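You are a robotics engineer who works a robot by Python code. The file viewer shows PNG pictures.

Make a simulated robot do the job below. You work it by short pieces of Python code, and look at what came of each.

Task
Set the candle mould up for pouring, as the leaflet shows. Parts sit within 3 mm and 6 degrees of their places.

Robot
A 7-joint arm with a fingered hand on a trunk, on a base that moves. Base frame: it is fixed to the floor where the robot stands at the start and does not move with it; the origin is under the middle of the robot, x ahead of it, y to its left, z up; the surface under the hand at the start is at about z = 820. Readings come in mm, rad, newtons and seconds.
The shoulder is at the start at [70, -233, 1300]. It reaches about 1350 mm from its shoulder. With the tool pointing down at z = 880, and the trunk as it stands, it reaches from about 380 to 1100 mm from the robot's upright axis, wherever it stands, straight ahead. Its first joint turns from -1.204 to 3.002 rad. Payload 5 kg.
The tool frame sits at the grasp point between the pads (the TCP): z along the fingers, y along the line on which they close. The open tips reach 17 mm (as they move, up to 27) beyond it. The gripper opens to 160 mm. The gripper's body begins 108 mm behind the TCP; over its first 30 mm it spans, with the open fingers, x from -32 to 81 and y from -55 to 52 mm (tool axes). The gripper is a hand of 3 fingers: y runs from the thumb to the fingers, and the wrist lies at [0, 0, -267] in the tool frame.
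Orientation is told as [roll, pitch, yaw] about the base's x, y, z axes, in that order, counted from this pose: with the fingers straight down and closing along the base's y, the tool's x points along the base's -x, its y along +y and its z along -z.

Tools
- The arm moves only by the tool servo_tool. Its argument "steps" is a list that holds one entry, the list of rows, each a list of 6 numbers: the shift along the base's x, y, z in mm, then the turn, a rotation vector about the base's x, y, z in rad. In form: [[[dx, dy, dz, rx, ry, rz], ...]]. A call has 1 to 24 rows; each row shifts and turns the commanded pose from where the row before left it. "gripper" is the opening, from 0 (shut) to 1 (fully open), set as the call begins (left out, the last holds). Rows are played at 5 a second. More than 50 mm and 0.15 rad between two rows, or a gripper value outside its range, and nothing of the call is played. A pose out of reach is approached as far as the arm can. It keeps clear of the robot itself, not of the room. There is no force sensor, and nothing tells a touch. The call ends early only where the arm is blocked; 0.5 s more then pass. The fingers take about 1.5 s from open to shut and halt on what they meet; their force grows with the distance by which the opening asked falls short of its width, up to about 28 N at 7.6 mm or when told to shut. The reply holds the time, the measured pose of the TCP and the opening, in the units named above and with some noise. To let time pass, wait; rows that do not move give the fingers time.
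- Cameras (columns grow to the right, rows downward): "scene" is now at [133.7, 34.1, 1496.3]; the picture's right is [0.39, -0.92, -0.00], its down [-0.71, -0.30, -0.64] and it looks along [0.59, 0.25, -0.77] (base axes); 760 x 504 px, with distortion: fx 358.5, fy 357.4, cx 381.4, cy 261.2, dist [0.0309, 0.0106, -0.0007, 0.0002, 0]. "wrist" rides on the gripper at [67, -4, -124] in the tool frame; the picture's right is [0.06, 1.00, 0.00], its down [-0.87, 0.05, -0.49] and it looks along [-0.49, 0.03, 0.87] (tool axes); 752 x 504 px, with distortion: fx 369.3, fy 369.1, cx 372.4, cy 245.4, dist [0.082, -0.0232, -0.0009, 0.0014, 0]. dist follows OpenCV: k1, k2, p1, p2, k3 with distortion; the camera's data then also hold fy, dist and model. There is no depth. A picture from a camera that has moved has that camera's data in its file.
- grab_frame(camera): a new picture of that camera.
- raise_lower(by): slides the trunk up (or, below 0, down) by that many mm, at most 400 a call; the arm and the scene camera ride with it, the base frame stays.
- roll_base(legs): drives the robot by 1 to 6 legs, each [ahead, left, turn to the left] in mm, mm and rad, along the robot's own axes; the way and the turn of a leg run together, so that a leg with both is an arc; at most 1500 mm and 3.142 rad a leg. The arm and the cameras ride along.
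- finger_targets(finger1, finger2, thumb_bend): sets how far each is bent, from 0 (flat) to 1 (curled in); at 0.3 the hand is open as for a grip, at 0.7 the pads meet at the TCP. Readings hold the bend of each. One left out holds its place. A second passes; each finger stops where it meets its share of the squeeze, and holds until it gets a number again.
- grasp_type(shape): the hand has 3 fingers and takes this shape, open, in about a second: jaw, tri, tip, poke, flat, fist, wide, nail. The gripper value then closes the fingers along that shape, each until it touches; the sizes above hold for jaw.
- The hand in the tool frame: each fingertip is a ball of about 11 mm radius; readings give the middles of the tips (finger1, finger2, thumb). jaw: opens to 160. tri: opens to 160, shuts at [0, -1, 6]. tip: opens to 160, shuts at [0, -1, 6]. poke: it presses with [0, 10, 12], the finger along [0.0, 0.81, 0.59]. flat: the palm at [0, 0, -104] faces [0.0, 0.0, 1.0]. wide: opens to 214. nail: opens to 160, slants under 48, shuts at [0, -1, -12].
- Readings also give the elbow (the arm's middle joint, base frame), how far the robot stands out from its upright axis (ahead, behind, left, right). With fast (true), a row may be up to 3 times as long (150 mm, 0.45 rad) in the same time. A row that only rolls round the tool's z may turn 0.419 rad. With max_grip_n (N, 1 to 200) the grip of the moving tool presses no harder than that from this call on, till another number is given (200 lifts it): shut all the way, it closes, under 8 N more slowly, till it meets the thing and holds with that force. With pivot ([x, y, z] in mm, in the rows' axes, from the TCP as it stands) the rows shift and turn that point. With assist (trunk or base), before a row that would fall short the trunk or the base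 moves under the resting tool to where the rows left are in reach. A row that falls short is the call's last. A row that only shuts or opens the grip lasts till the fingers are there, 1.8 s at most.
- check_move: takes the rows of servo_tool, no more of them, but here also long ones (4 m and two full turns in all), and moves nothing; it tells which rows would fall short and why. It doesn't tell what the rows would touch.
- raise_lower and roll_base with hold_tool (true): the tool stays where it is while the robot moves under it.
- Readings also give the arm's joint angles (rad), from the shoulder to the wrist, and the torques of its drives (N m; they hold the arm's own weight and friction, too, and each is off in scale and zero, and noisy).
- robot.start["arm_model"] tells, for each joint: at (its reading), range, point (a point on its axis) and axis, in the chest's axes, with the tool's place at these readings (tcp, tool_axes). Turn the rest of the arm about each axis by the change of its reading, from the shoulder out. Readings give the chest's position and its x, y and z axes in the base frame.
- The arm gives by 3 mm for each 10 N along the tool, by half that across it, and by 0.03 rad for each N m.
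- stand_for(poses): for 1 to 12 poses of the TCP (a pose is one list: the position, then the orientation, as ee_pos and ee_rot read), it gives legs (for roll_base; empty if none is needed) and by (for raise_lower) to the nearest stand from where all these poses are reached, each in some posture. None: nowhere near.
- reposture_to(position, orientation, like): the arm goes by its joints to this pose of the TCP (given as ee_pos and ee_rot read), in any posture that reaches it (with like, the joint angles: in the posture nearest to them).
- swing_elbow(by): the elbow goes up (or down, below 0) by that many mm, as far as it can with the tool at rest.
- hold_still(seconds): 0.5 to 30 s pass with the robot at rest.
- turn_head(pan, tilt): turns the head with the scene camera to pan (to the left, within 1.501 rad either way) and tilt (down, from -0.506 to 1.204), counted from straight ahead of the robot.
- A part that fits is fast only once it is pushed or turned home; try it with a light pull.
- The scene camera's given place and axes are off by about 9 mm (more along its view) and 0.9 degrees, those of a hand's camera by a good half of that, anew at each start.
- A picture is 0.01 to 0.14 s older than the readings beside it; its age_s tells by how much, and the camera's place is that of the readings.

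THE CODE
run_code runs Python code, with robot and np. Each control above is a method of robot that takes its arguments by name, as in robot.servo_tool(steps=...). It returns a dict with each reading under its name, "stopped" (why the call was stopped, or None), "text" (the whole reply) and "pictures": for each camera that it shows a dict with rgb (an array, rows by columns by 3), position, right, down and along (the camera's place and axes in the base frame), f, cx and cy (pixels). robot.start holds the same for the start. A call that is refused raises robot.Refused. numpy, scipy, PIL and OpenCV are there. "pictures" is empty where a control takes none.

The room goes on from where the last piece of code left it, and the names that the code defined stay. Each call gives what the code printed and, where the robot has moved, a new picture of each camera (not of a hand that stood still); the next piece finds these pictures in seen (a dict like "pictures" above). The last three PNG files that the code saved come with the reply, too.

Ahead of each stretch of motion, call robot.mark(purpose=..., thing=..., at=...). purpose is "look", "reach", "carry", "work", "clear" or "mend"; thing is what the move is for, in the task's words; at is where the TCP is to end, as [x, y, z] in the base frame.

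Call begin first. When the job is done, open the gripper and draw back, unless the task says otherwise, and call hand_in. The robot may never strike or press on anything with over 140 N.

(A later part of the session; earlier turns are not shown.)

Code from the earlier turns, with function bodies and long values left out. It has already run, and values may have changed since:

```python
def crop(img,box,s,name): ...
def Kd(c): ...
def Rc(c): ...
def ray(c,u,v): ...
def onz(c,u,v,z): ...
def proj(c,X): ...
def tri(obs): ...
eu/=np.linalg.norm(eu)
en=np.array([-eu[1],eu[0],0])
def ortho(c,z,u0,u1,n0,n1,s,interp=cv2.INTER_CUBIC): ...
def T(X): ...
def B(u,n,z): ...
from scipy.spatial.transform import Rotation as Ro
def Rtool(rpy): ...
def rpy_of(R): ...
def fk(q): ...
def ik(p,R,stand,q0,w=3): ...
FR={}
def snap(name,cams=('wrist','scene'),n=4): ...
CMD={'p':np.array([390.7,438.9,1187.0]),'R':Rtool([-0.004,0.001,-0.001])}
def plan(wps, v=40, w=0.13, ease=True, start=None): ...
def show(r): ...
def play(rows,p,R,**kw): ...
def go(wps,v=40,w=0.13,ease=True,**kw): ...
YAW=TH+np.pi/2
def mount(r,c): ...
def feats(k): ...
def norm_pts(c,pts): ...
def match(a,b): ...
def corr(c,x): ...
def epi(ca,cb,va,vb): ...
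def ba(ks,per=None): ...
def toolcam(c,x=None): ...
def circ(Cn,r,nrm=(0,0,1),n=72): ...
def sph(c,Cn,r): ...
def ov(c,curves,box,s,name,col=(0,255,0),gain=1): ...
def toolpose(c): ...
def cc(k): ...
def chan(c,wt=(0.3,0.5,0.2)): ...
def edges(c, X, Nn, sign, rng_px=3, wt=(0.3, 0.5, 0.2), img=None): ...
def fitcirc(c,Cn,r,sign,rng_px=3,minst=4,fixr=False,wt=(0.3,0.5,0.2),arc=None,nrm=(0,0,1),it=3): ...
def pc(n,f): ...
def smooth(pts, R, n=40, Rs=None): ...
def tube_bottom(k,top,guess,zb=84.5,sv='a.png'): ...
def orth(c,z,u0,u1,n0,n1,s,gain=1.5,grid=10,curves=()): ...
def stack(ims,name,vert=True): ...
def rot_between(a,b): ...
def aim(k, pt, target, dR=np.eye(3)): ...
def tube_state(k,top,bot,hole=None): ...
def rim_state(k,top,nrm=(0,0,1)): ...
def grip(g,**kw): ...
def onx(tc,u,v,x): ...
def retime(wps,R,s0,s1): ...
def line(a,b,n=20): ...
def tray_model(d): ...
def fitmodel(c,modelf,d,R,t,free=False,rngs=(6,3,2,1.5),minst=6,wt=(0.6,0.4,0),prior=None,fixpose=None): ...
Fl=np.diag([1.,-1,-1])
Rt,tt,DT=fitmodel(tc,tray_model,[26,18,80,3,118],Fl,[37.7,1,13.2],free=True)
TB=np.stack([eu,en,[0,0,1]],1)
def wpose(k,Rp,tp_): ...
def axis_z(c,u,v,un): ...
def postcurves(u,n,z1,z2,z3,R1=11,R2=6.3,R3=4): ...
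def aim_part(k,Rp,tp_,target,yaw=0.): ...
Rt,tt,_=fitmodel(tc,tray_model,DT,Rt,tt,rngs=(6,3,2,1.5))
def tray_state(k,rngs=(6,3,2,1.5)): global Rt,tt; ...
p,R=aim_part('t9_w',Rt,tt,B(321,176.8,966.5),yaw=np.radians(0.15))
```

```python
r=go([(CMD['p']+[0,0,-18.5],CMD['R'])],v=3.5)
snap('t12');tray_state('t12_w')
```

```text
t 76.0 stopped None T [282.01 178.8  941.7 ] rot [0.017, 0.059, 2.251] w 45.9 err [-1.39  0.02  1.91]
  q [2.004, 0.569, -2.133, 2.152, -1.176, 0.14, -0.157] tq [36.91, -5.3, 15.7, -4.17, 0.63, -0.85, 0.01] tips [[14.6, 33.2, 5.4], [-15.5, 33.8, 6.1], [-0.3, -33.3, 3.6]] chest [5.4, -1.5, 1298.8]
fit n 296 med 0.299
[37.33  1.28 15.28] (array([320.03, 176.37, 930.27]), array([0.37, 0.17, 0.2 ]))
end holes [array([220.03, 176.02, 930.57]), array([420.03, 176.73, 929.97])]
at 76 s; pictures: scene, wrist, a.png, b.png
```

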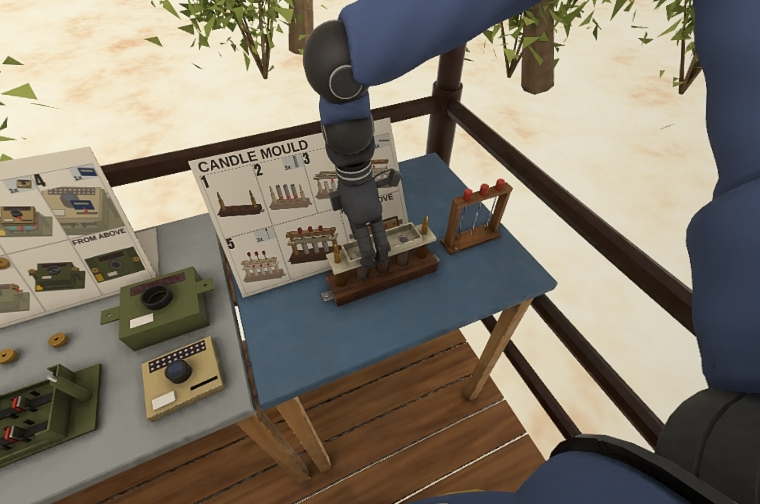

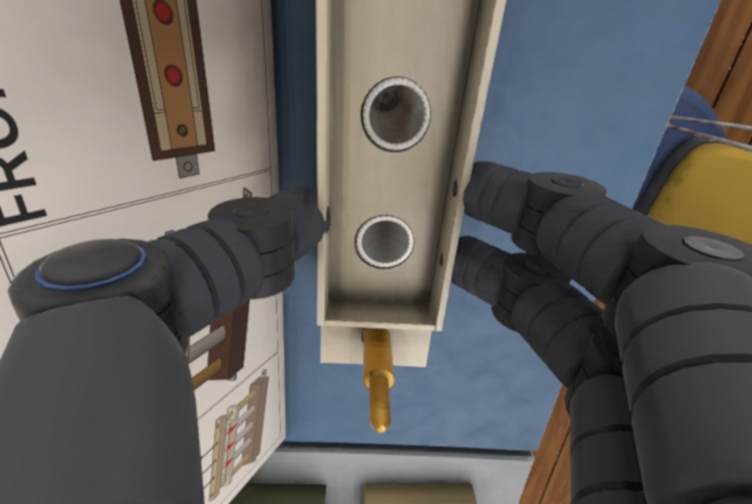

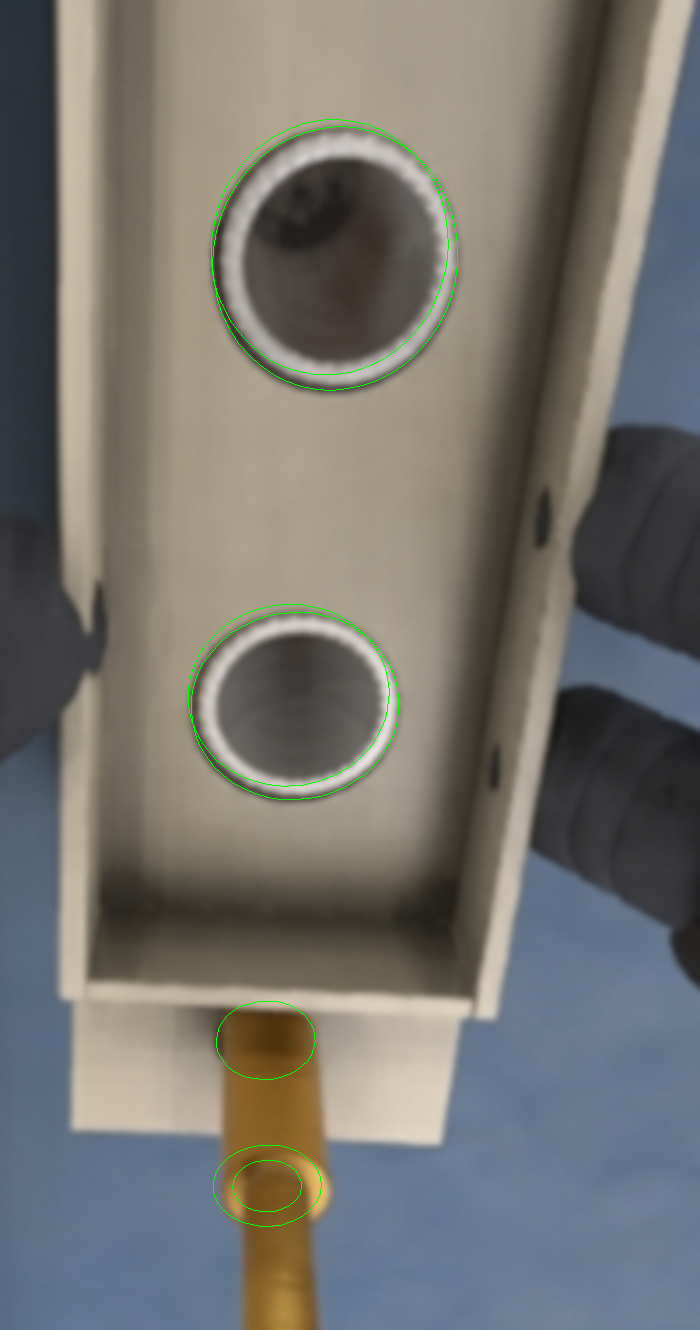

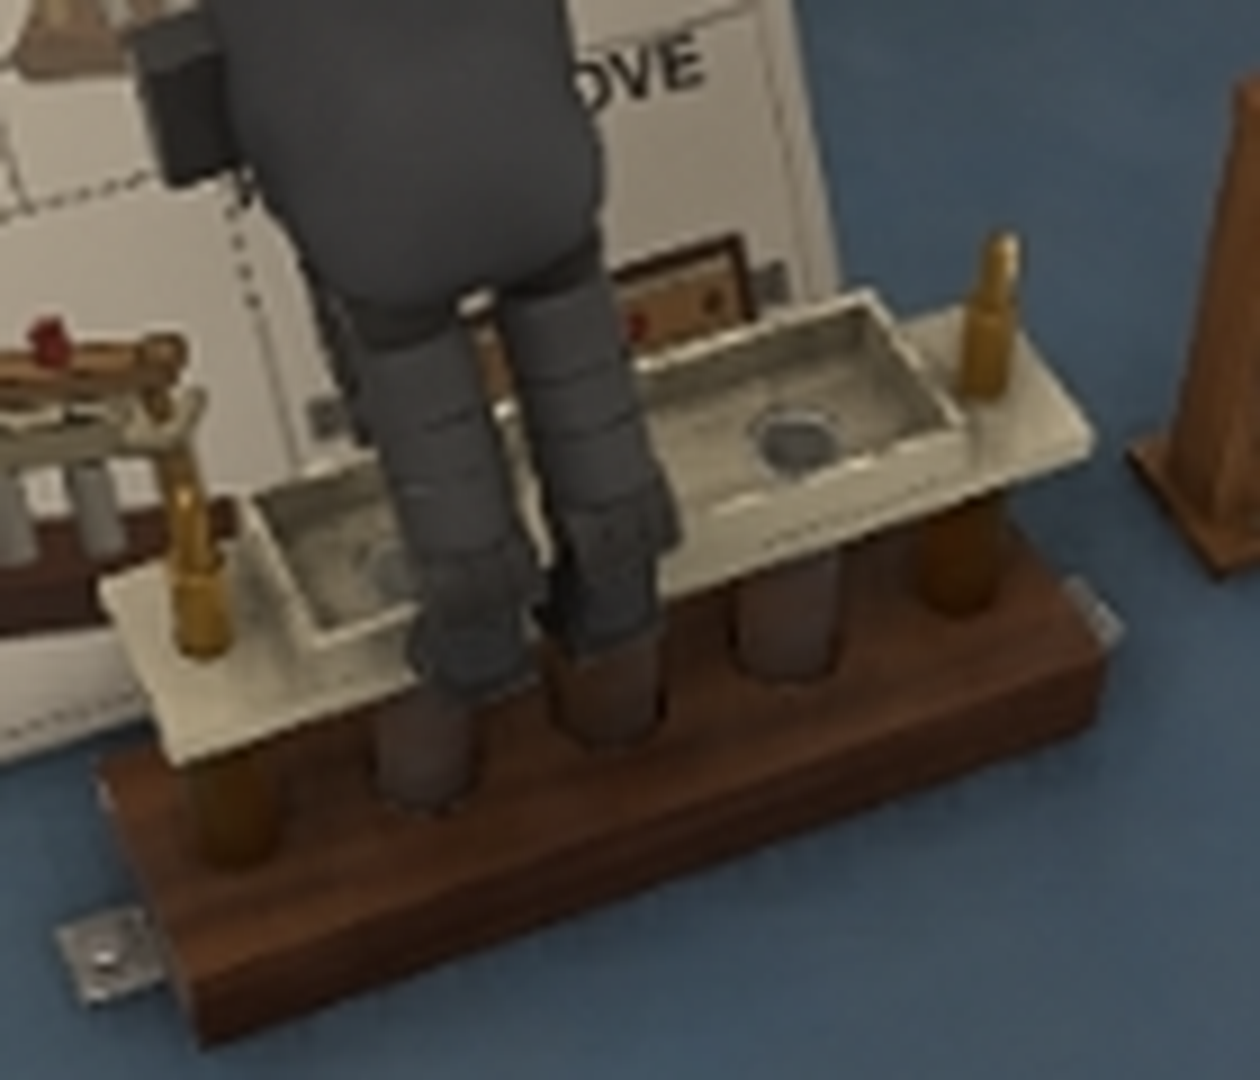

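```python
c=cc('h1_w')
crop(c['rgb'],(210,290,430,504),5,'a.png')
stack([orth(c,834,330,560,380,600,4,grid=20,gain=1.2)],'b.png')
for n,p in dict(foot_back=(313,428),foot_front=(397,308)).items(): print(n,T(onz(c,*p,822)))
print('top L',T(tri([(cc('W0_w'),497,404),(cc('S0_s'),230.5,146),(cc('f0_s'),189.5,161.5)])[0]))
print('top R',axis_z(cc('f0_s'),390,119,(432,412)),T(onz(cc('f0_s'),390,119,1078)),T(onz(cc('f0_s'),189.5,161.5,1078)))
print('rail',[T(onz(cc('f0_s'),*p,z)) for p,z in (((430,106),950),((430,106),1000))])
```

```text
foot_back [428.83 437.6  822.  ]
foot_front [429.02 245.69 822.  ]
top L [  12.78  399.77 1083.56]
top R [ 440.15  408.2  1073.75] [ 436.89  401.2  1078.  ] [  11.24  408.79 1078.  ]
rail [array([678.19, 631.4 , 950.  ]), array([ 626.83,  547.34, 1000.  ])]
at 76 s; pictures: a.png, b.png
```

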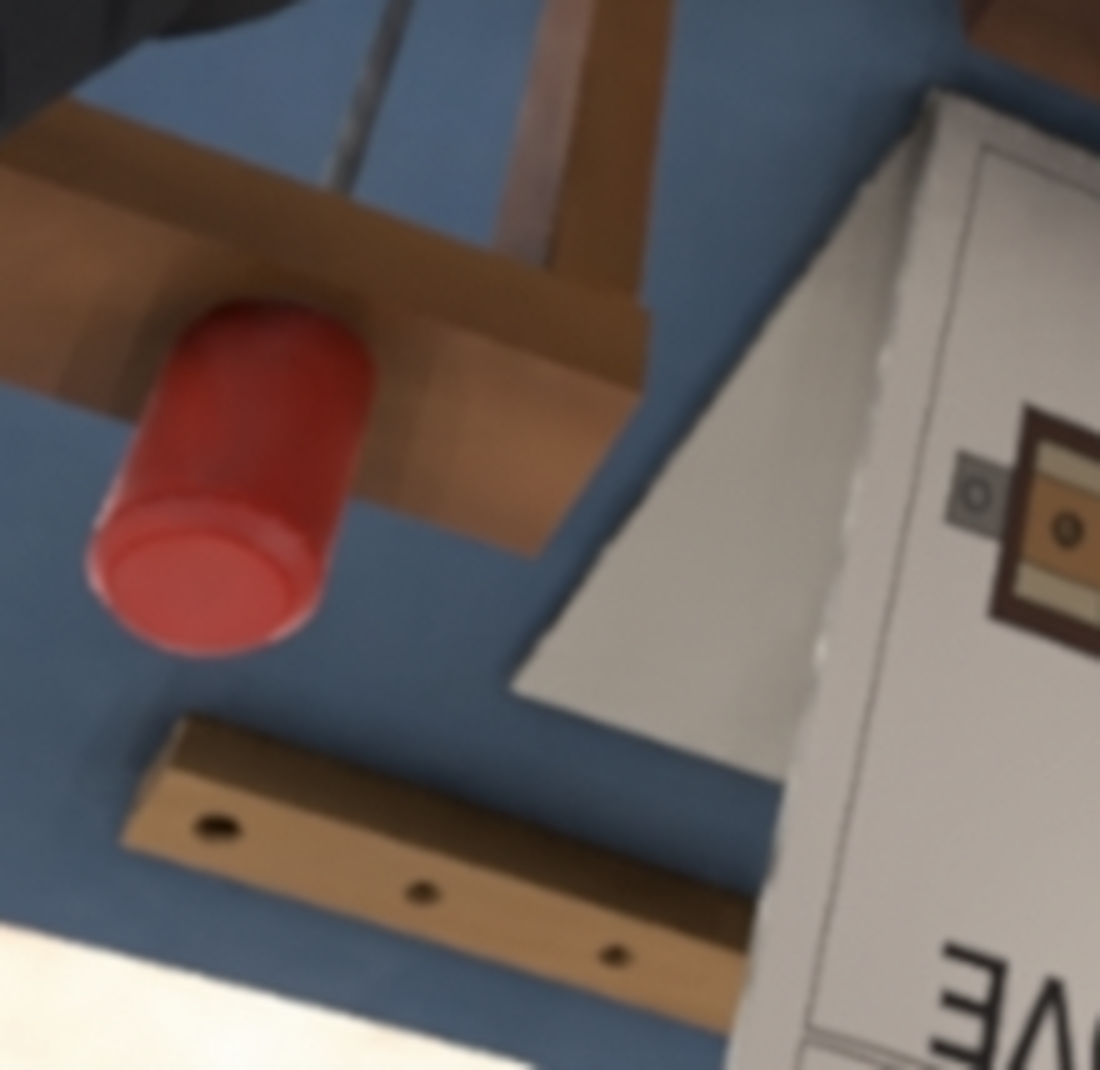

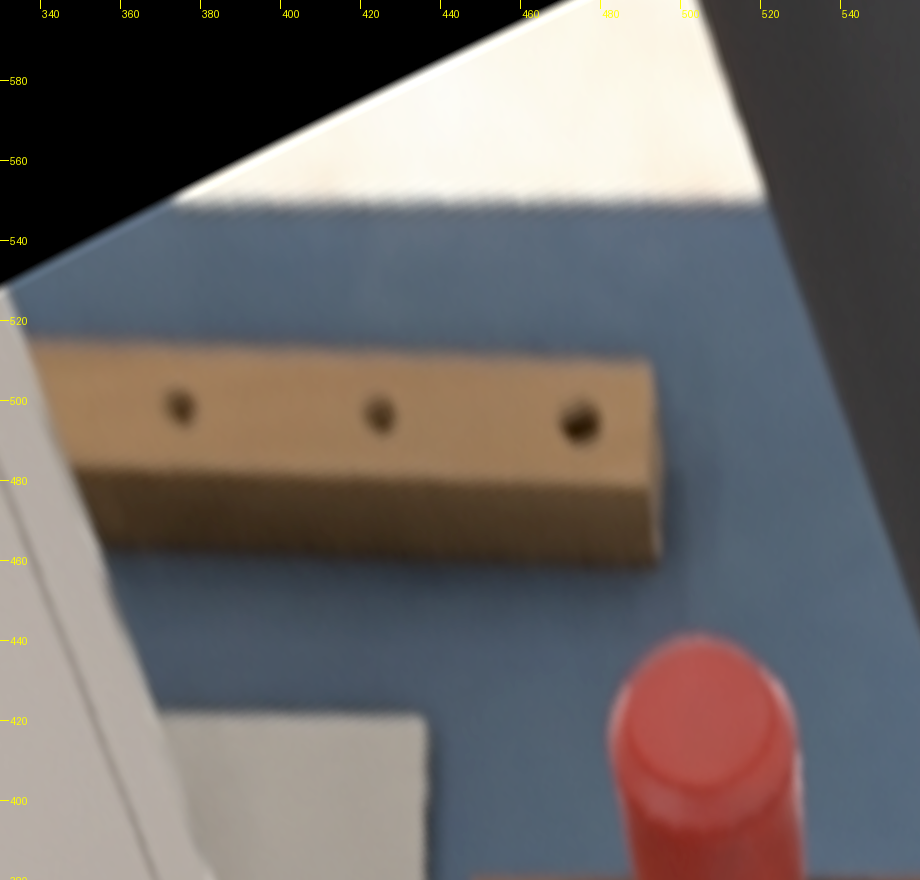

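```python
def nz_line(k,u,v):
    o,d=ray(cc(k),u,v);return T(o)[1:],np.array([d@en,d[2]])
def inter(obs):
    A=np.zeros((2,2));b=np.zeros(2)
    for o in obs:
        p,d=nz_line(*o);d=d/np.linalg.norm(d);M=np.eye(2)-np.outer(d,d);A+=M;b+=M@p
    return np.linalg.solve(A,b)
def col(k,u,v0,v1):
    g=chan(FR[k])[v0:v1,u];d=np.diff(g);i=np.argsort(-np.abs(d))[:5];return sorted([(v0+int(j)+0.5,round(float(d[j]))) for j in i])
print(col('W0_w',540,360,470),col('f0_s',410,85,140),col('f0_s',150,140,200),col('f1_w',330,380,504),col('W0_w',400,420,504),col('f0_s',300,110,150))
crop(FR['W0_w']['rgb'],(300,300,660,504),3,'a.png');crop(FR['f0_s']['rgb'],(100,70,470,220),3,'b.png')
```

```text
[(392.5, -60), (393.5, -69), (394.5, -43), (437.5, 56), (438.5, 56)] [(100.5, -110), (101.5, -87), (118.5, 141), (119.5, 52), (120.5, -6)] [(140.5, -83), (141.5, -72), (179.5, 23), (180.5, 104), (181.5, 41)] [(425.5, 9), (426.5, 38), (427.5, 51), (428.5, 17), (429.5, 2)] [(449.5, -67), (450.5, -69), (487.5, 43), (488.5, 66), (489.5, 55)] [(124.5, -129), (125.5, -72), (137.5, 104), (141.5, -91), (145.5, 47)]
at 76 s; pictures: a.png, b.png
```

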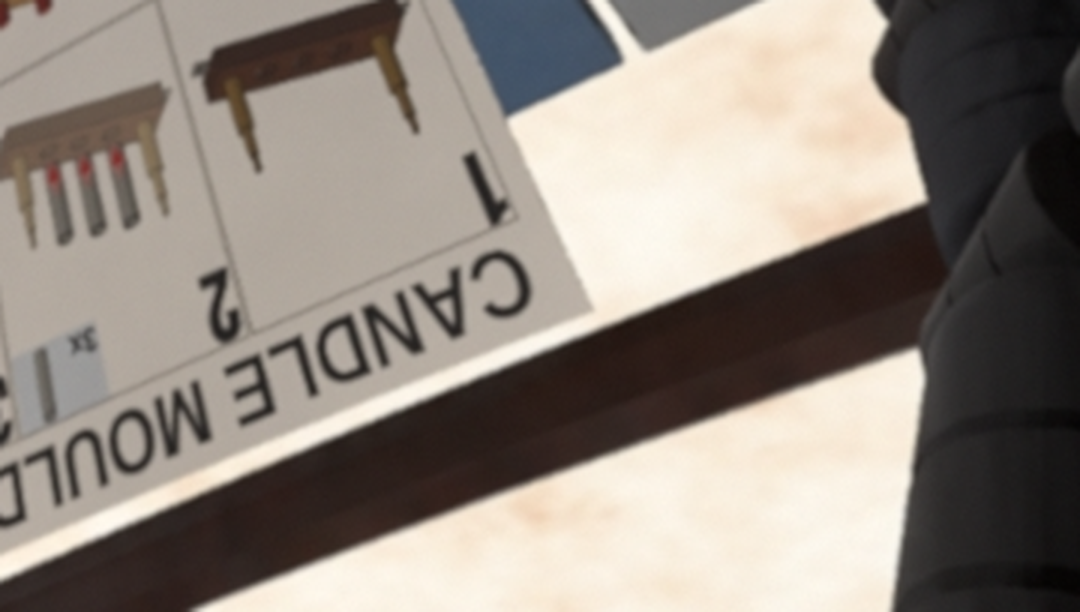

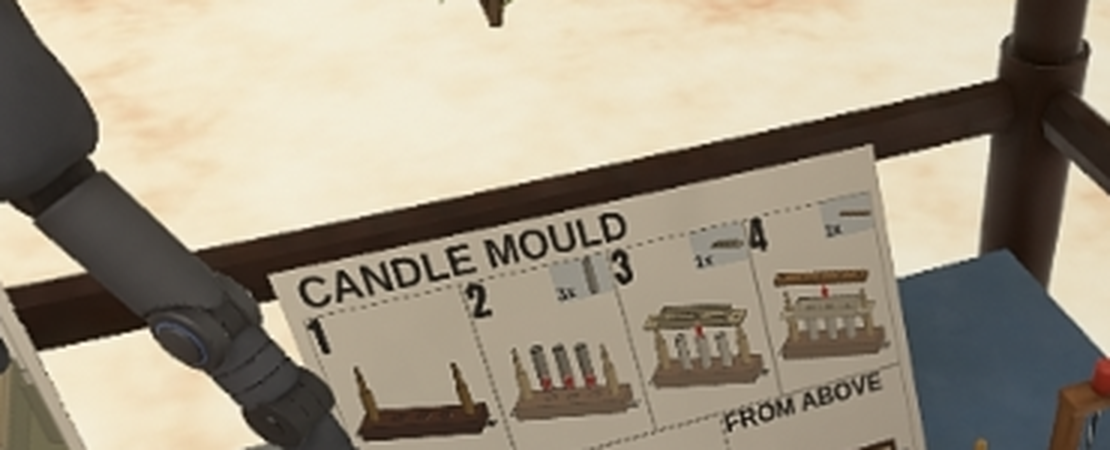

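```python
print('rail near/low',inter([('W0_w',540,393.3),('f0_s',410,118.8)]),'rail far/top',inter([('W0_w',540,438),('f0_s',410,100.9)]))
print('leaflet top',inter([('W0_w',497,403.5),('f0_s',189.5,161.3)]),inter([('W0_w',300,481),('f0_s',330,131)]))
RB=Rtool([0,0,YAW-0.04+0.003])
wps=smooth([(283,178,1060),(340,330,1150),(378,512,1150),(377,512,1075)],RB)
for p,_ in wps[::3]: print(T(p).round(),end=' ')
rows=plan(wps+[(B(375,498,840),RB)],v=49,ease=False)[0];print(len(rows))
print(robot.check_move(steps=[rows])['text'])
```

```text
rail near/low [592.97 947.63] rail far/top [638.39 976.06]
leaflet top [ 395.37 1086.47] [ 369.78 1100.86]
[283. 180. 957.] [ 286.  186. 1005.] [ 291.  199. 1045.] [ 299.  221. 1078.] [ 310.  250. 1103.] [ 323.  285. 1121.] [ 334.  321. 1135.] [ 345.  359. 1144.] [ 354.  398. 1149.] [ 363.  438. 1149.] [ 369.  471. 1142.] [ 374.  494. 1127.] [ 376.  507. 1105.] [ 377.  512. 1075.] 16
every row is in reach
fingertips at the last pose, as now bent (base frame): [[893.0, 311.0, 834.0], [875.0, 335.0, 834.0], [938.0, 363.0, 836.0]]
at 76 s; pictures: scene, wrist
```

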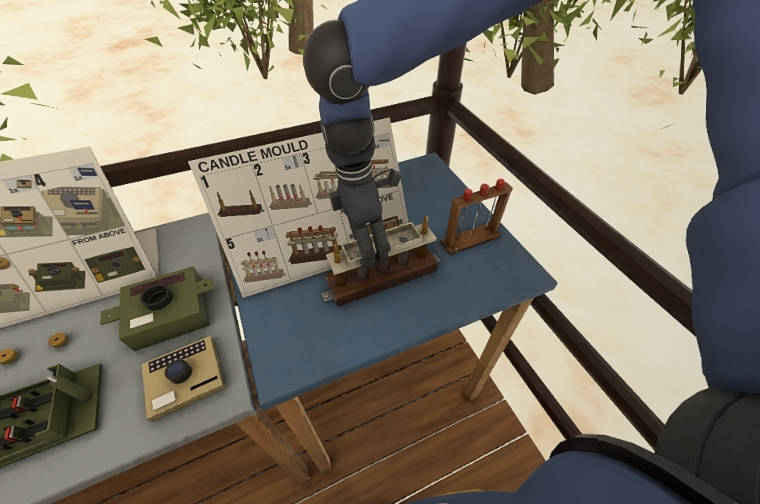

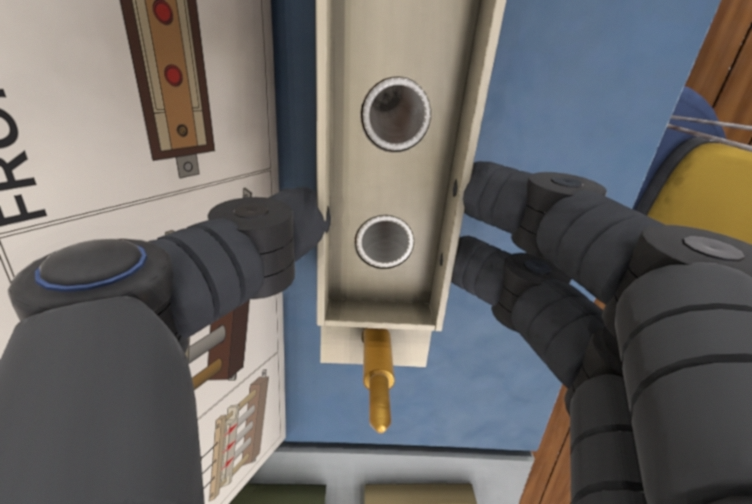

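```python
robot.mark(purpose="clear",thing="pouring tray",at=B(283,178,1010).tolist())
grip(0.40)
robot.mark(purpose="reach",thing="wick bar",at=B(375,498,839).tolist())
wps=smooth([(283,178,1070),(335,310,1160),(377,500,1160),(377,503,1100)],RB)
r=go(retime(wps,RB,0.1,0.9),v=42)
snap('b1')
tp,tR=toolpose(FR['b1_w']);print('tool',T(tp),rpy_of(tR)*1000)
```

```text
t 77.2 stopped None T [281.81 179.34 939.6 ] rot [0.019, 0.06, 2.256] w 64.1 err [-1.09  0.52 -0.19]
  q [2.0, 0.567, -2.135, 2.152, -1.176, 0.136, -0.157] tq [39.61, -4.76, 17.27, -3.61, -0.58, -0.01, 0.04] tips [[14.4, 42.8, 6.7], [-15.4, 43.2, 6.5], [0.1, -43.9, 5.0]] chest [7.5, -0.7, 1298.8]
t 80.3 stopped None T [ 377.84  503.47 1099.7 ] rot [0.004, -0.007, 2.206] w 64.0 err [ 0.89 -0.35 -0.3 ]
  q [2.077, 0.358, -2.272, 1.229, -1.248, 0.613, -0.81] tq [51.31, -4.51, 14.95, -10.56, 0.09, -0.17, -0.04] tips [[14.4, 42.8, 6.7], [-15.4, 43.2, 6.5], [0.1, -43.9, 5.0]] chest [8.3, -0.1, 1299.4]
tool [ 378.47  502.4  1100.46] [   7.77   -6.31 2208.74]
at 80 s; pictures: scene, wrist
```

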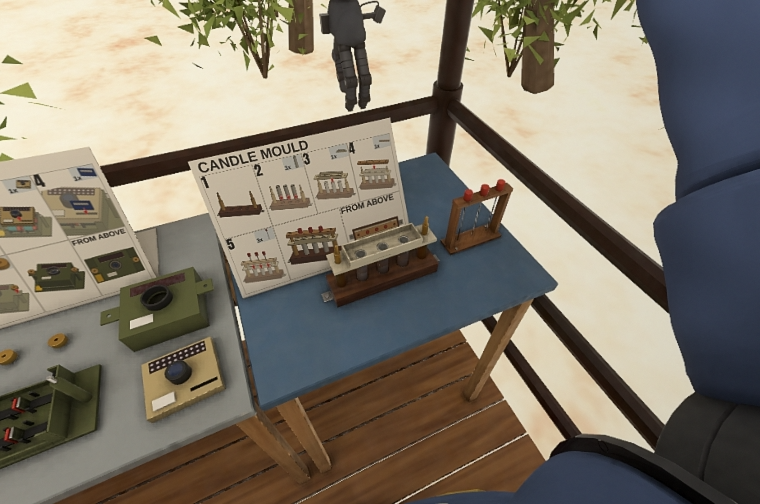

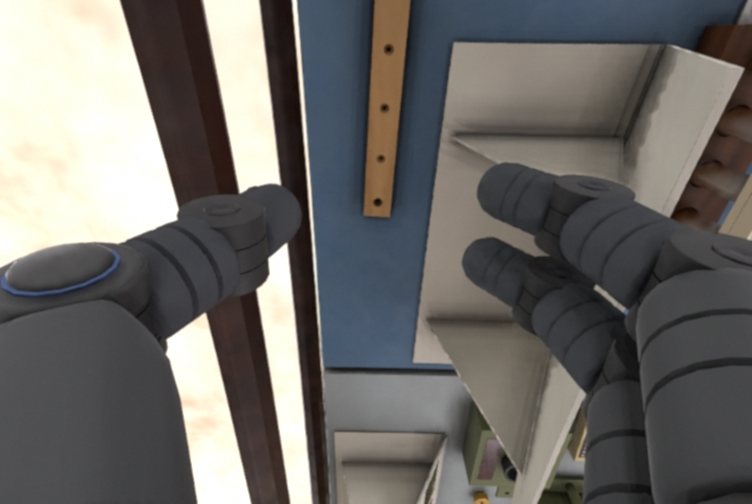

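```python
c=cc('b1_w')
print('gusset foot',T(onz(c,453,138,824)),T(onz(c,428,320,824)),'foot corner',T(onz(c,454,42,824)))
def onu(c,u,v,uu):
    o,d=ray(c,u,v);return T(o+d*(uu-T(o)[0])/(d@eu))
ug=T(onz(c,428,320,824))[0]
print('gusset2 top',onu(c,518,474,ug),onu(c,470,392,ug))
print('top corner',*[T(x) if i==0 else x for i,x in enumerate(tri([(c,743,68.5),(cc('b1_s'),390,118.8)]))])
print(col('b1_w',200,0,190))
g=chan(FR['b1_w'])[100,130:260];d=np.diff(g);print([(130+int(j)+.5,round(d[j])) for j in np.argsort(-np.abs(d))[:8]])
print('rail near',inter([('b1_w',222,100),('f0_s',410,118.8)]),'far',inter([('b1_w',151,100),('f0_s',410,100.9)]))
for px in [(388.5,48.5),(384,107.5),(380.3,158.5),(377,202)]: print(T(onz(c,*px,834.5)))
print([T(tri([(c,*a),(cc('h1_w'),*b)])[0]) for a,b in [((388.5,48.5),(294,468)),((384,107.5),(332.6,481))]])
crop(c['rgb'],(340,0,752,250),3.5,'a.png')
```

```text
gusset foot [345.12 421.16 824.  ] [ 93.4  421.92 824.  ] foot corner [431.44 432.97 824.  ]
gusset2 top [  93.4   368.1  1026.25] [ 93.4  390.79 941.04]
top corner [ 431.6   388.67 1084.79] [1.1, 1.1]
[(0.5, -3), (1.5, -6), (2.5, -6), (3.5, -4), (4.5, -3)]
[(148.5, -68), (147.5, -60), (221.5, 57), (220.5, 45), (222.5, 45), (149.5, -34), (219.5, 27), (146.5, -23)]
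rail near [616.49 932.97] far [645.18 972.24]
[425.71 493.73 834.5 ]
[375.62 495.61 834.5 ]
[324.87 497.34 834.5 ]
[274.97 499.22 834.5 ]
[array([425.76, 493.76, 835.23]), array([375.93, 495.68, 835.71])]
at 80 s; pictures: a.png
```

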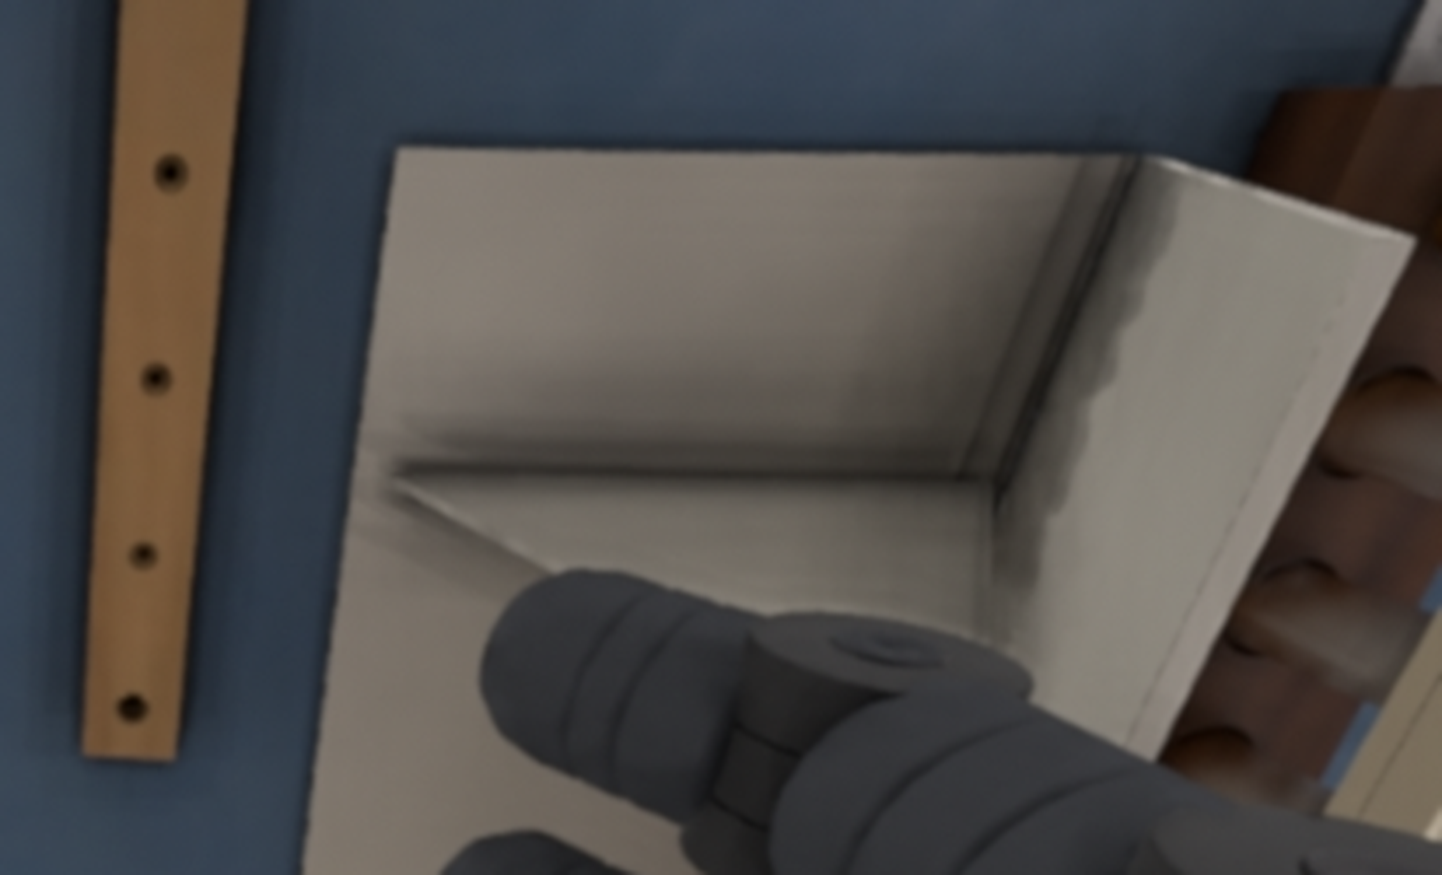

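```python
RB=Rtool([0,0,YAW-0.0365+0.004])
r=go([(B(375,501,1000),RB),(B(374.5,497,880),RB)],v=34,gripper=0.30)
snap('b2')
c=cc('b2_w');tp,tR=toolpose(FR['b2_w']);print('tool',T(tp),rpy_of(tR)*1000)
stack([orth(c,835,240,460,460,530,6,grid=10,gain=1.2)],'a.png')
crop(c['rgb'],(310,0,470,380),3,'b.png')
```

```text
t 82.7 stopped None T [375.3 497.3 880. ] rot [0.0, -0.005, 2.215] w 47.4 err [ 0.73 -0.43  0.  ]
  q [1.815, 0.396, -2.222, 1.255, -1.1, 0.375, -0.745] tq [53.95, -2.21, 16.31, -8.14, -0.22, -0.08, -0.06] tips [[14.8, 34.5, 6.5], [-14.6, 35.4, 5.5], [0.4, -35.5, 5.4]] chest [9.1, 0.1, 1298.2]
tool [373.99 497.14 879.93] [   2.04   -3.34 2216.6 ]
at 83 s; pictures: scene, wrist, a.png, b.png
```

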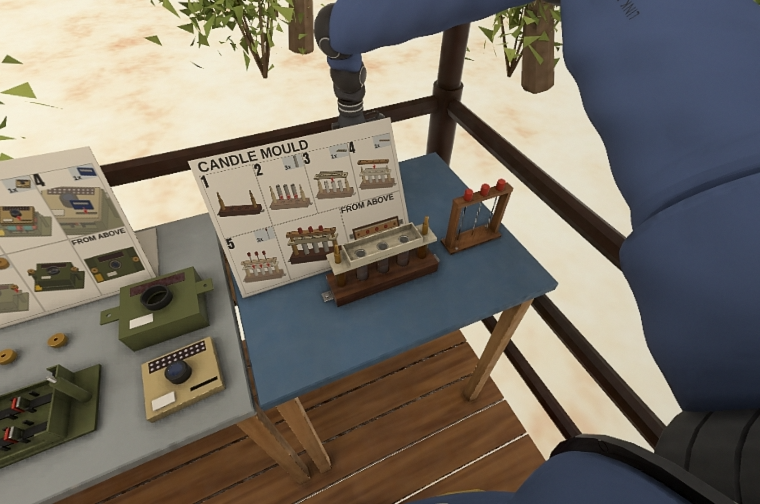

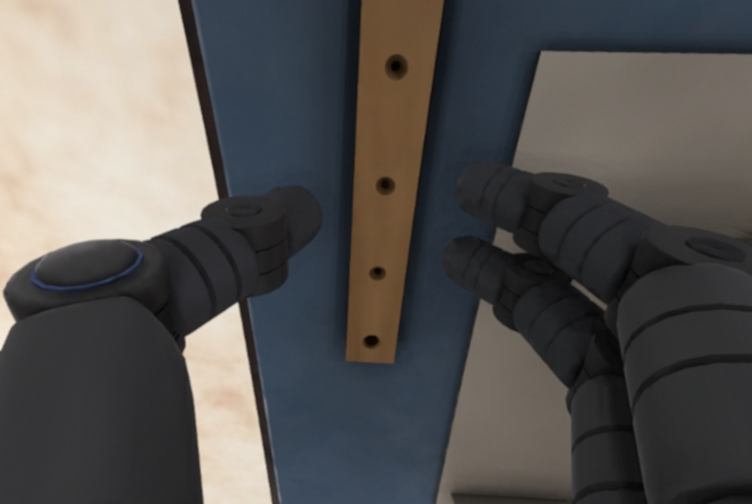

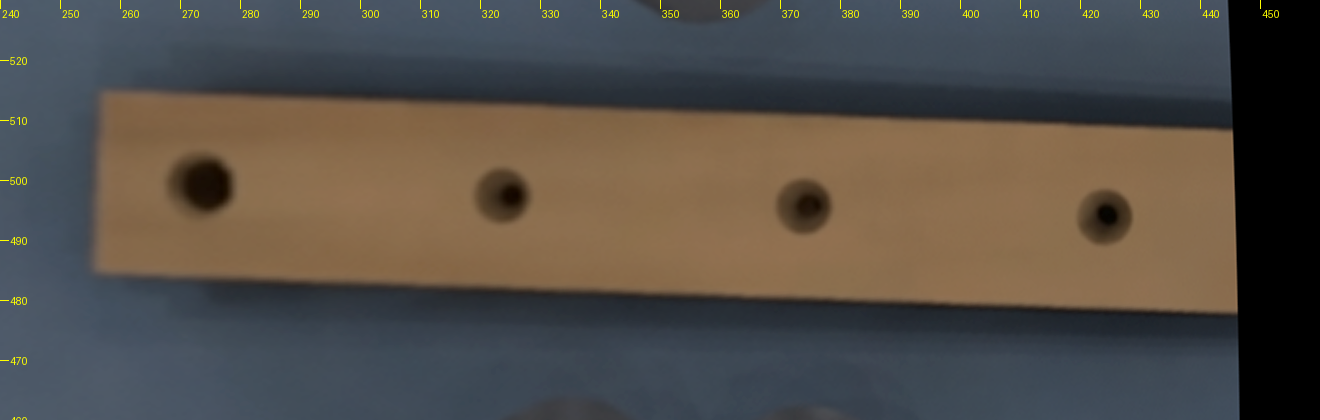

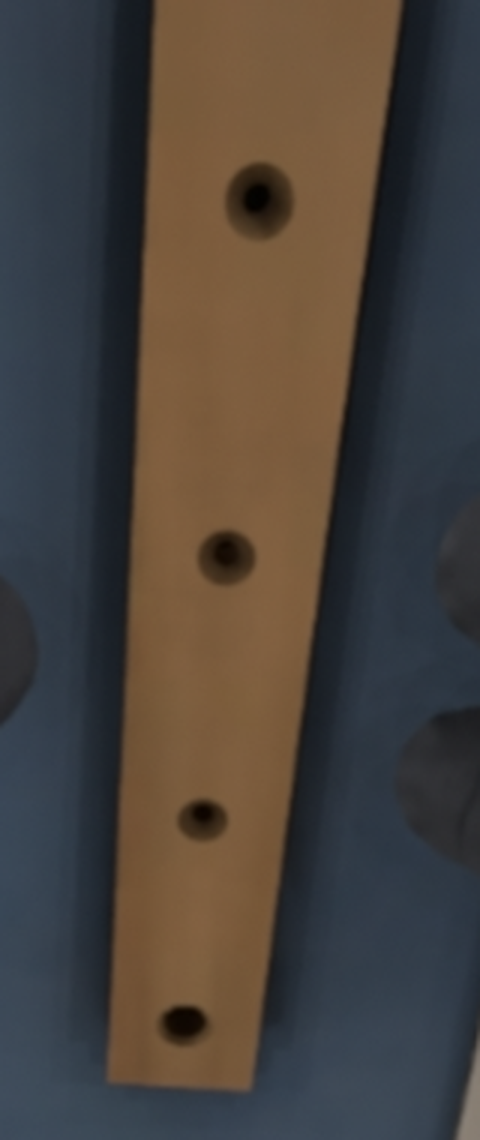

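```python
def bar_model(d):
    hw,pl,rc,re=d
    M=[]
    for x in (-50,0,50):
        X=circ([x,0,0],rc,n=32);M.append((X,(X-[x,0,0])/rc,1))
    def L(a,b,nr,sg,n=20): M.append((line(a,b,n),np.tile(np.array(nr,float),(n,1)),sg))
    L([-pl,-hw+2,0],[-pl,hw-2,0],[-1,0,0],-1,24)
    for s in (-1,1):
        L([-pl+2,s*hw,0],[-55,s*hw,0],[0,s,0],-1,30)
        L([28,s*hw,0],[62,s*hw,0],[0,s,0],-1,30)
    return M
tc=toolcam(FR['b2_w'])
Rb,tb,DB=fitmodel(tc,bar_model,[15,117.5,4.6,4.4],Fl,[0,1.4,44.5],free=True,wt=(1,0,0),minst=3)
print(DB,tb,wpose('b2_w',Rb,tb))
p=CMD['p']-0.5*en;p[2]=839
r=go([(p+[0,0,8],CMD['R']),(p,CMD['R'])],v=11)
snap('b3',cams=('wrist',),n=2)
tc=toolcam(FR['b3_w'])
Rb,tb,_=fitmodel(tc,bar_model,DB,Rb,tb-[0,0.5,41],rngs=(8,4,2,1.5),wt=(1,0,0),minst=3)
print(tb,wpose('b3_w',Rb,tb))
```

```text
fit n 253 med 0.097
[ 15.18 117.13   4.51   4.4 ] [ 0.32  1.38 44.19] (array([374.11, 495.66, 835.74]), array([-0.43,  0.08, -2.  ]))
t 84.2 stopped None T [374.83 496.39 840.4 ] rot [0.003, -0.004, 2.214] w 47.3 err [ 0.12 -0.32  1.4 ]
  q [1.738, 0.408, -2.161, 1.227, -1.119, 0.314, -0.775] tq [54.06, -2.03, 16.07, -6.22, -0.3, -0.13, -0.17] tips [[14.8, 34.5, 6.5], [-14.6, 35.4, 5.5], [0.4, -35.5, 5.4]] chest [9.0, 0.2, 1297.8]
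fit n 248 med 0.104
[ 0.27 -0.85  4.24] (array([375.63, 495.13, 836.22]), array([ 0.01,  0.12, -2.03]))
at 84 s; pictures: scene, wrist
```

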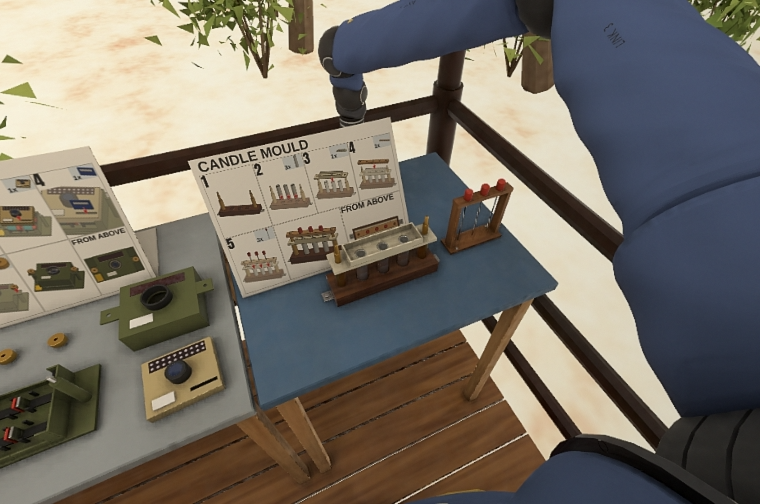

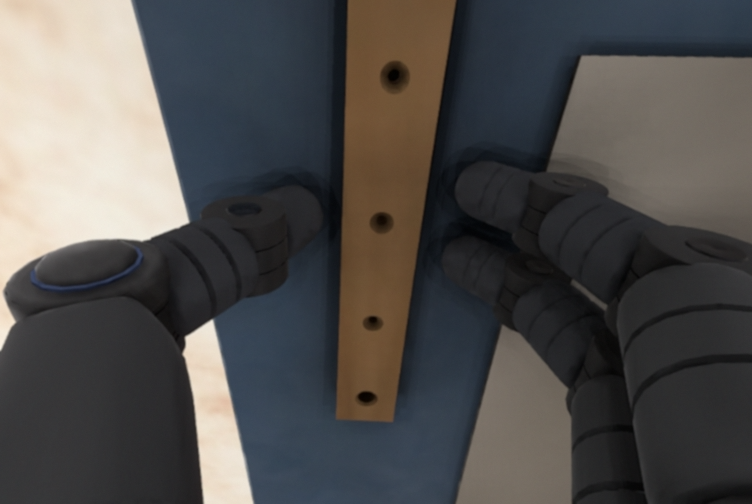

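```python
r=go([(CMD['p']+1.2*en+[0,0,-2],CMD['R'])])
grip(0.0,max_grip_n=15)
snap('b4',cams=('wrist',),n=2)
def bar_state(k,rngs=(8,4,2,1.5)):
    global Rb,tb
    tc=toolcam(FR[k])
    Rb,tb,_=fitmodel(tc,bar_model,DB,Rb,tb,rngs=rngs,wt=(1,0,-0.6),minst=3)
    print(tb,Ro.from_matrix(Fl.T@Rb).as_rotvec()*57.3,wpose(k,Rb,tb))
    return tc
bar_state('b4_w');
```

```text
t 84.8 stopped None T [374.13 497.6  838.9 ] rot [0.001, -0.004, 2.214] w 47.3 err [-0.31  0.23  1.9 ]
  q [1.737, 0.403, -2.162, 1.218, -1.119, 0.318, -0.778] tq [52.83, -3.57, 16.11, -8.22, 0.13, 0.01, -0.03] tips [[14.8, 34.5, 6.5], [-14.6, 35.4, 5.5], [0.4, -35.5, 5.4]] chest [8.8, 0.0, 1297.8]
t 85.5 stopped None T [374.07 498.16 839.1 ] rot [0.0, -0.003, 2.213] w 31.6 err [0.09 0.63 2.1 ]
  q [1.737, 0.405, -2.161, 1.22, -1.117, 0.314, -0.777] tq [51.59, -1.27, 14.82, -5.85, -0.38, 0.01, -0.02] tips [[15.2, 27.0, 6.1], [-15.3, 27.0, 5.7], [0.0, -27.1, 5.0]] chest [8.8, 0.1, 1297.8]
fit n 249 med 0.103
[0.73 1.51 3.58] [ 0.17 -0.2  -0.09] (array([375.85, 493.96, 834.44]), array([-0.03, -0.04, -1.99]))
at 86 s; pictures: scene, wrist
```

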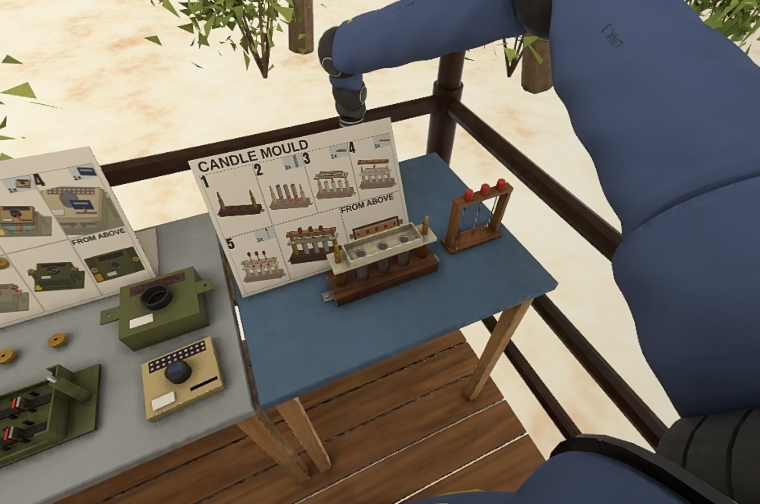

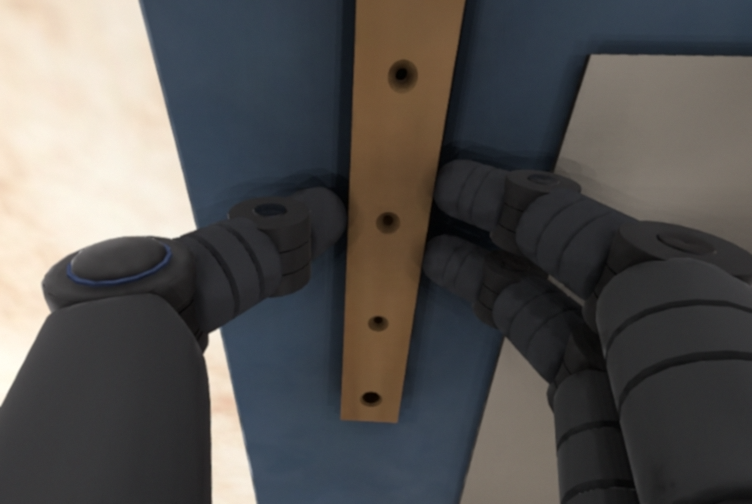

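```python
r=robot.hold_still(seconds=0.7);show(r)
snap('b5',cams=('wrist',),n=2);bar_state('b5_w');
```

```text
t 86.3 stopped None T [374.18 497.82 838.7 ] rot [0.002, -0.003, 2.214] w 22.8 err [-0.11  0.33  1.7 ]
  q [1.737, 0.403, -2.162, 1.216, -1.119, 0.318, -0.778] tq [52.45, -1.95, 15.06, -5.37, -0.09, 0.19, -0.01] tips [[14.6, 21.0, 5.8], [-15.7, 22.3, 6.2], [0.2, -20.9, 4.0]] chest [8.9, 0.1, 1297.8]
fit n 249 med 0.105
[0.8  1.22 3.17] [ 0.2  -0.19 -0.23] (array([374.43, 495.3 , 836.21]), array([-0.1 ,  0.11, -2.14]))
at 86 s; pictures: scene, wrist
```

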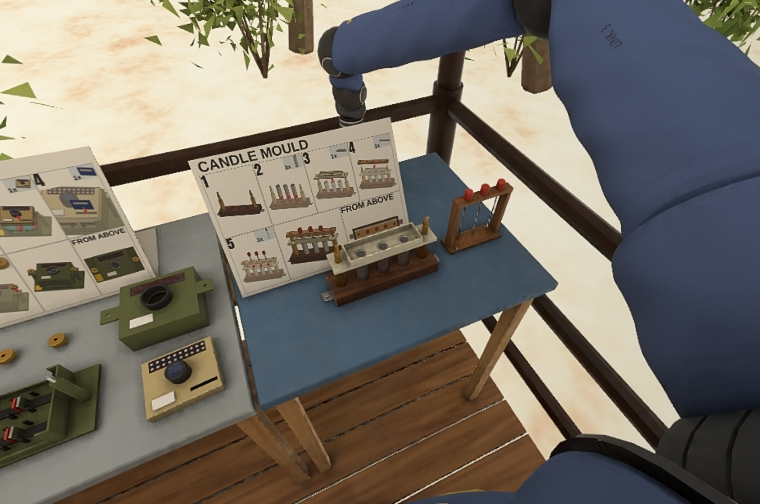

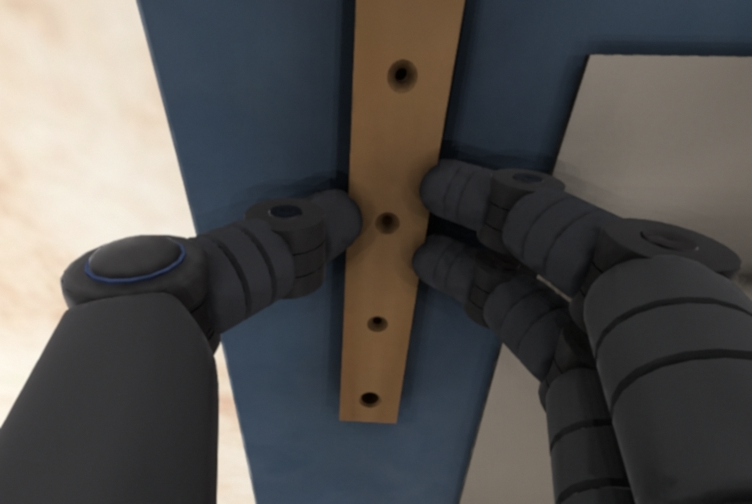

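```python
robot.mark(purpose="carry",thing="wick bar",at=B(321,177,974).tolist())
r=go([(CMD['p']+[0,0,32],CMD['R'])],v=8)
snap('b6',cams=('wrist',),n=3);tc=bar_state('b6_w')
ov(tc,[X@Rb.T+tb for X,_,_ in bar_model(DB)],(280,0,540,440),2.5,'a.png',gain=1.3);
```

```text
t 87.6 stopped None T [374.05 497.66 870.  ] rot [0.0, -0.003, 2.214] w 22.0 err [-0.31  0.33  1.  ]
  q [1.772, 0.412, -2.15, 1.237, -1.15, 0.33, -0.778] tq [52.8, -1.81, 16.1, -6.29, -0.16, 0.03, -0.08] tips [[14.6, 21.0, 5.8], [-14.6, 21.8, 5.4], [-0.2, -19.8, 4.0]] chest [9.0, 0.1, 1297.8]
fit n 249 med 0.111
[0.65 1.42 3.75] [ 0.74 -0.07 -0.22] (array([374.48, 494.4 , 866.93]), array([ 0.43,  0.22, -2.14]))
at 88 s; pictures: scene, wrist, a.png
```

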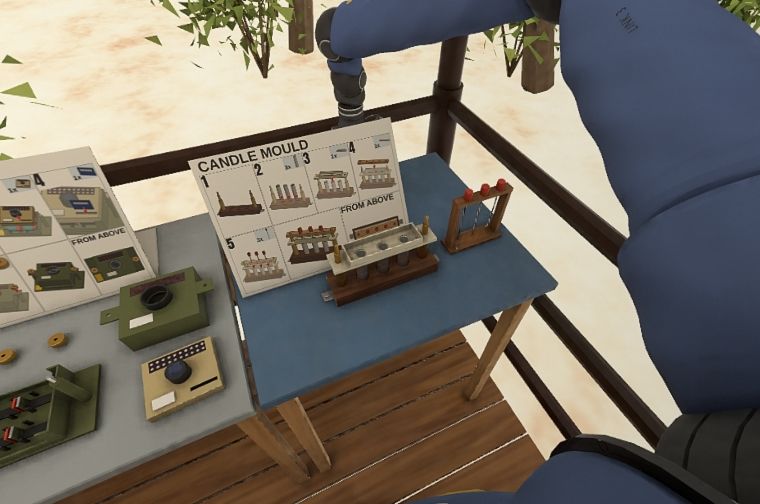

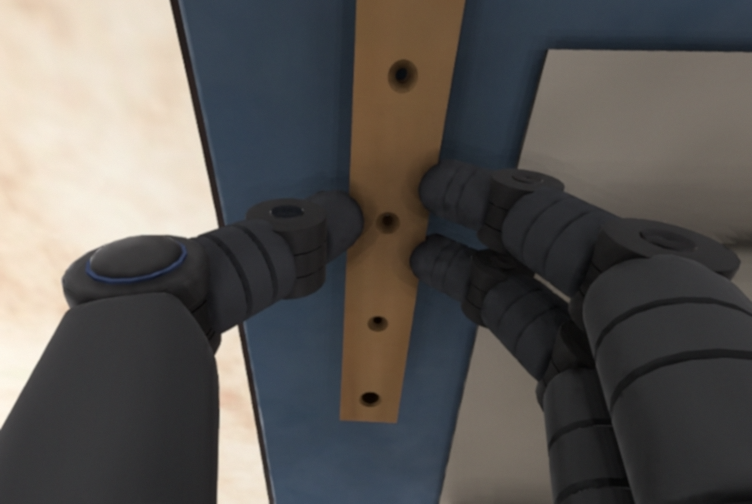

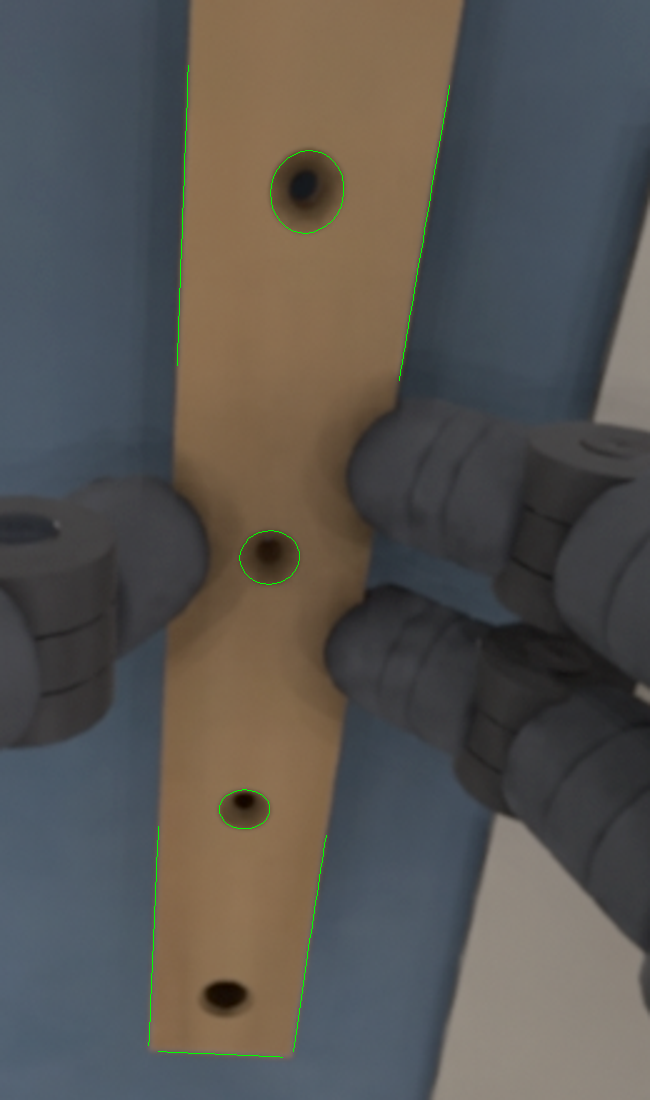

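```python
p,R=aim_part('b6_w',Rb,tb,B(321,176.6,1002),yaw=np.radians(0.2));print(T(p),rpy_of(R))
wps=smooth([(374.5,502,1050),(372,502,1160),(335,290,1160),(T(p)[0],T(p)[1],1080),tuple(T(p))],R)
print([T(q).round().tolist() for q,_ in wps[::3]])
r=go(retime(wps,R,0.4,0.9),v=36)
r=robot.hold_still(seconds=0.5)
snap('b7');tc=bar_state('b7_w')
c=cc('b7_w');tp,tR=toolpose(FR['b7_w'])
def trayw(u=321,n=176.6,z=930.2,yaw=0.2):
    Rw=TB@Ro.from_euler('z',np.radians(yaw)).as_matrix();return Rw,B(u,n,z)
Rw,tw=trayw()
ov(c,[(X@Rb.T+tb)@tR.T+tp for X,_,_ in bar_model(DB)]+[X@Rw.T+tw for X,_,_ in tray_model(DT)[4:]]+postcurves(221,176.3,922,957,980)[3:],(280,0,540,440),2.5,'a.png',gain=1.1)
crop(FR['b7_s']['rgb'],(315,190,455,310),9,'b.png')
```

```text
[ 320.95  179.91 1004.05] [0.01 0.   2.26]
[[374.0, 499.0, 904.0], [374.0, 500.0, 994.0], [374.0, 502.0, 1061.0], [373.0, 502.0, 1105.0], [371.0, 492.0, 1133.0], [366.0, 464.0, 1151.0], [357.0, 416.0, 1159.0], [347.0, 356.0, 1158.0], [338.0, 303.0, 1150.0], [331.0, 259.0, 1134.0], [327.0, 224.0, 1112.0], [323.0, 200.0, 1082.0], [322.0, 185.0, 1046.0], [321.0, 180.0, 1004.0]]
t 92.7 stopped None T [ 321.48  182.03 1003.5 ] rot [0.011, -0.002, 2.254] w 21.5 err [ 1.99  0.92 -0.55]
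  q [2.089, 0.696, -2.108, 2.169, -1.203, 0.227, -0.257] tq [37.33, -9.52, 17.05, -4.57, -0.37, -0.06, -0.03] tips [[15.6, 20.8, 6.3], [-14.6, 21.8, 5.4], [-0.2, -19.8, 4.0]] chest [7.2, -0.4, 1300.9]
fit n 217 med 0.113
[0.63 0.87 4.15] [-2.08  0.34 -0.37] (array([322.33, 180.84, 998.52]), array([-2.86,  0.41,  0.12]))
at 93 s; pictures: scene, wrist, a.png, b.png
```

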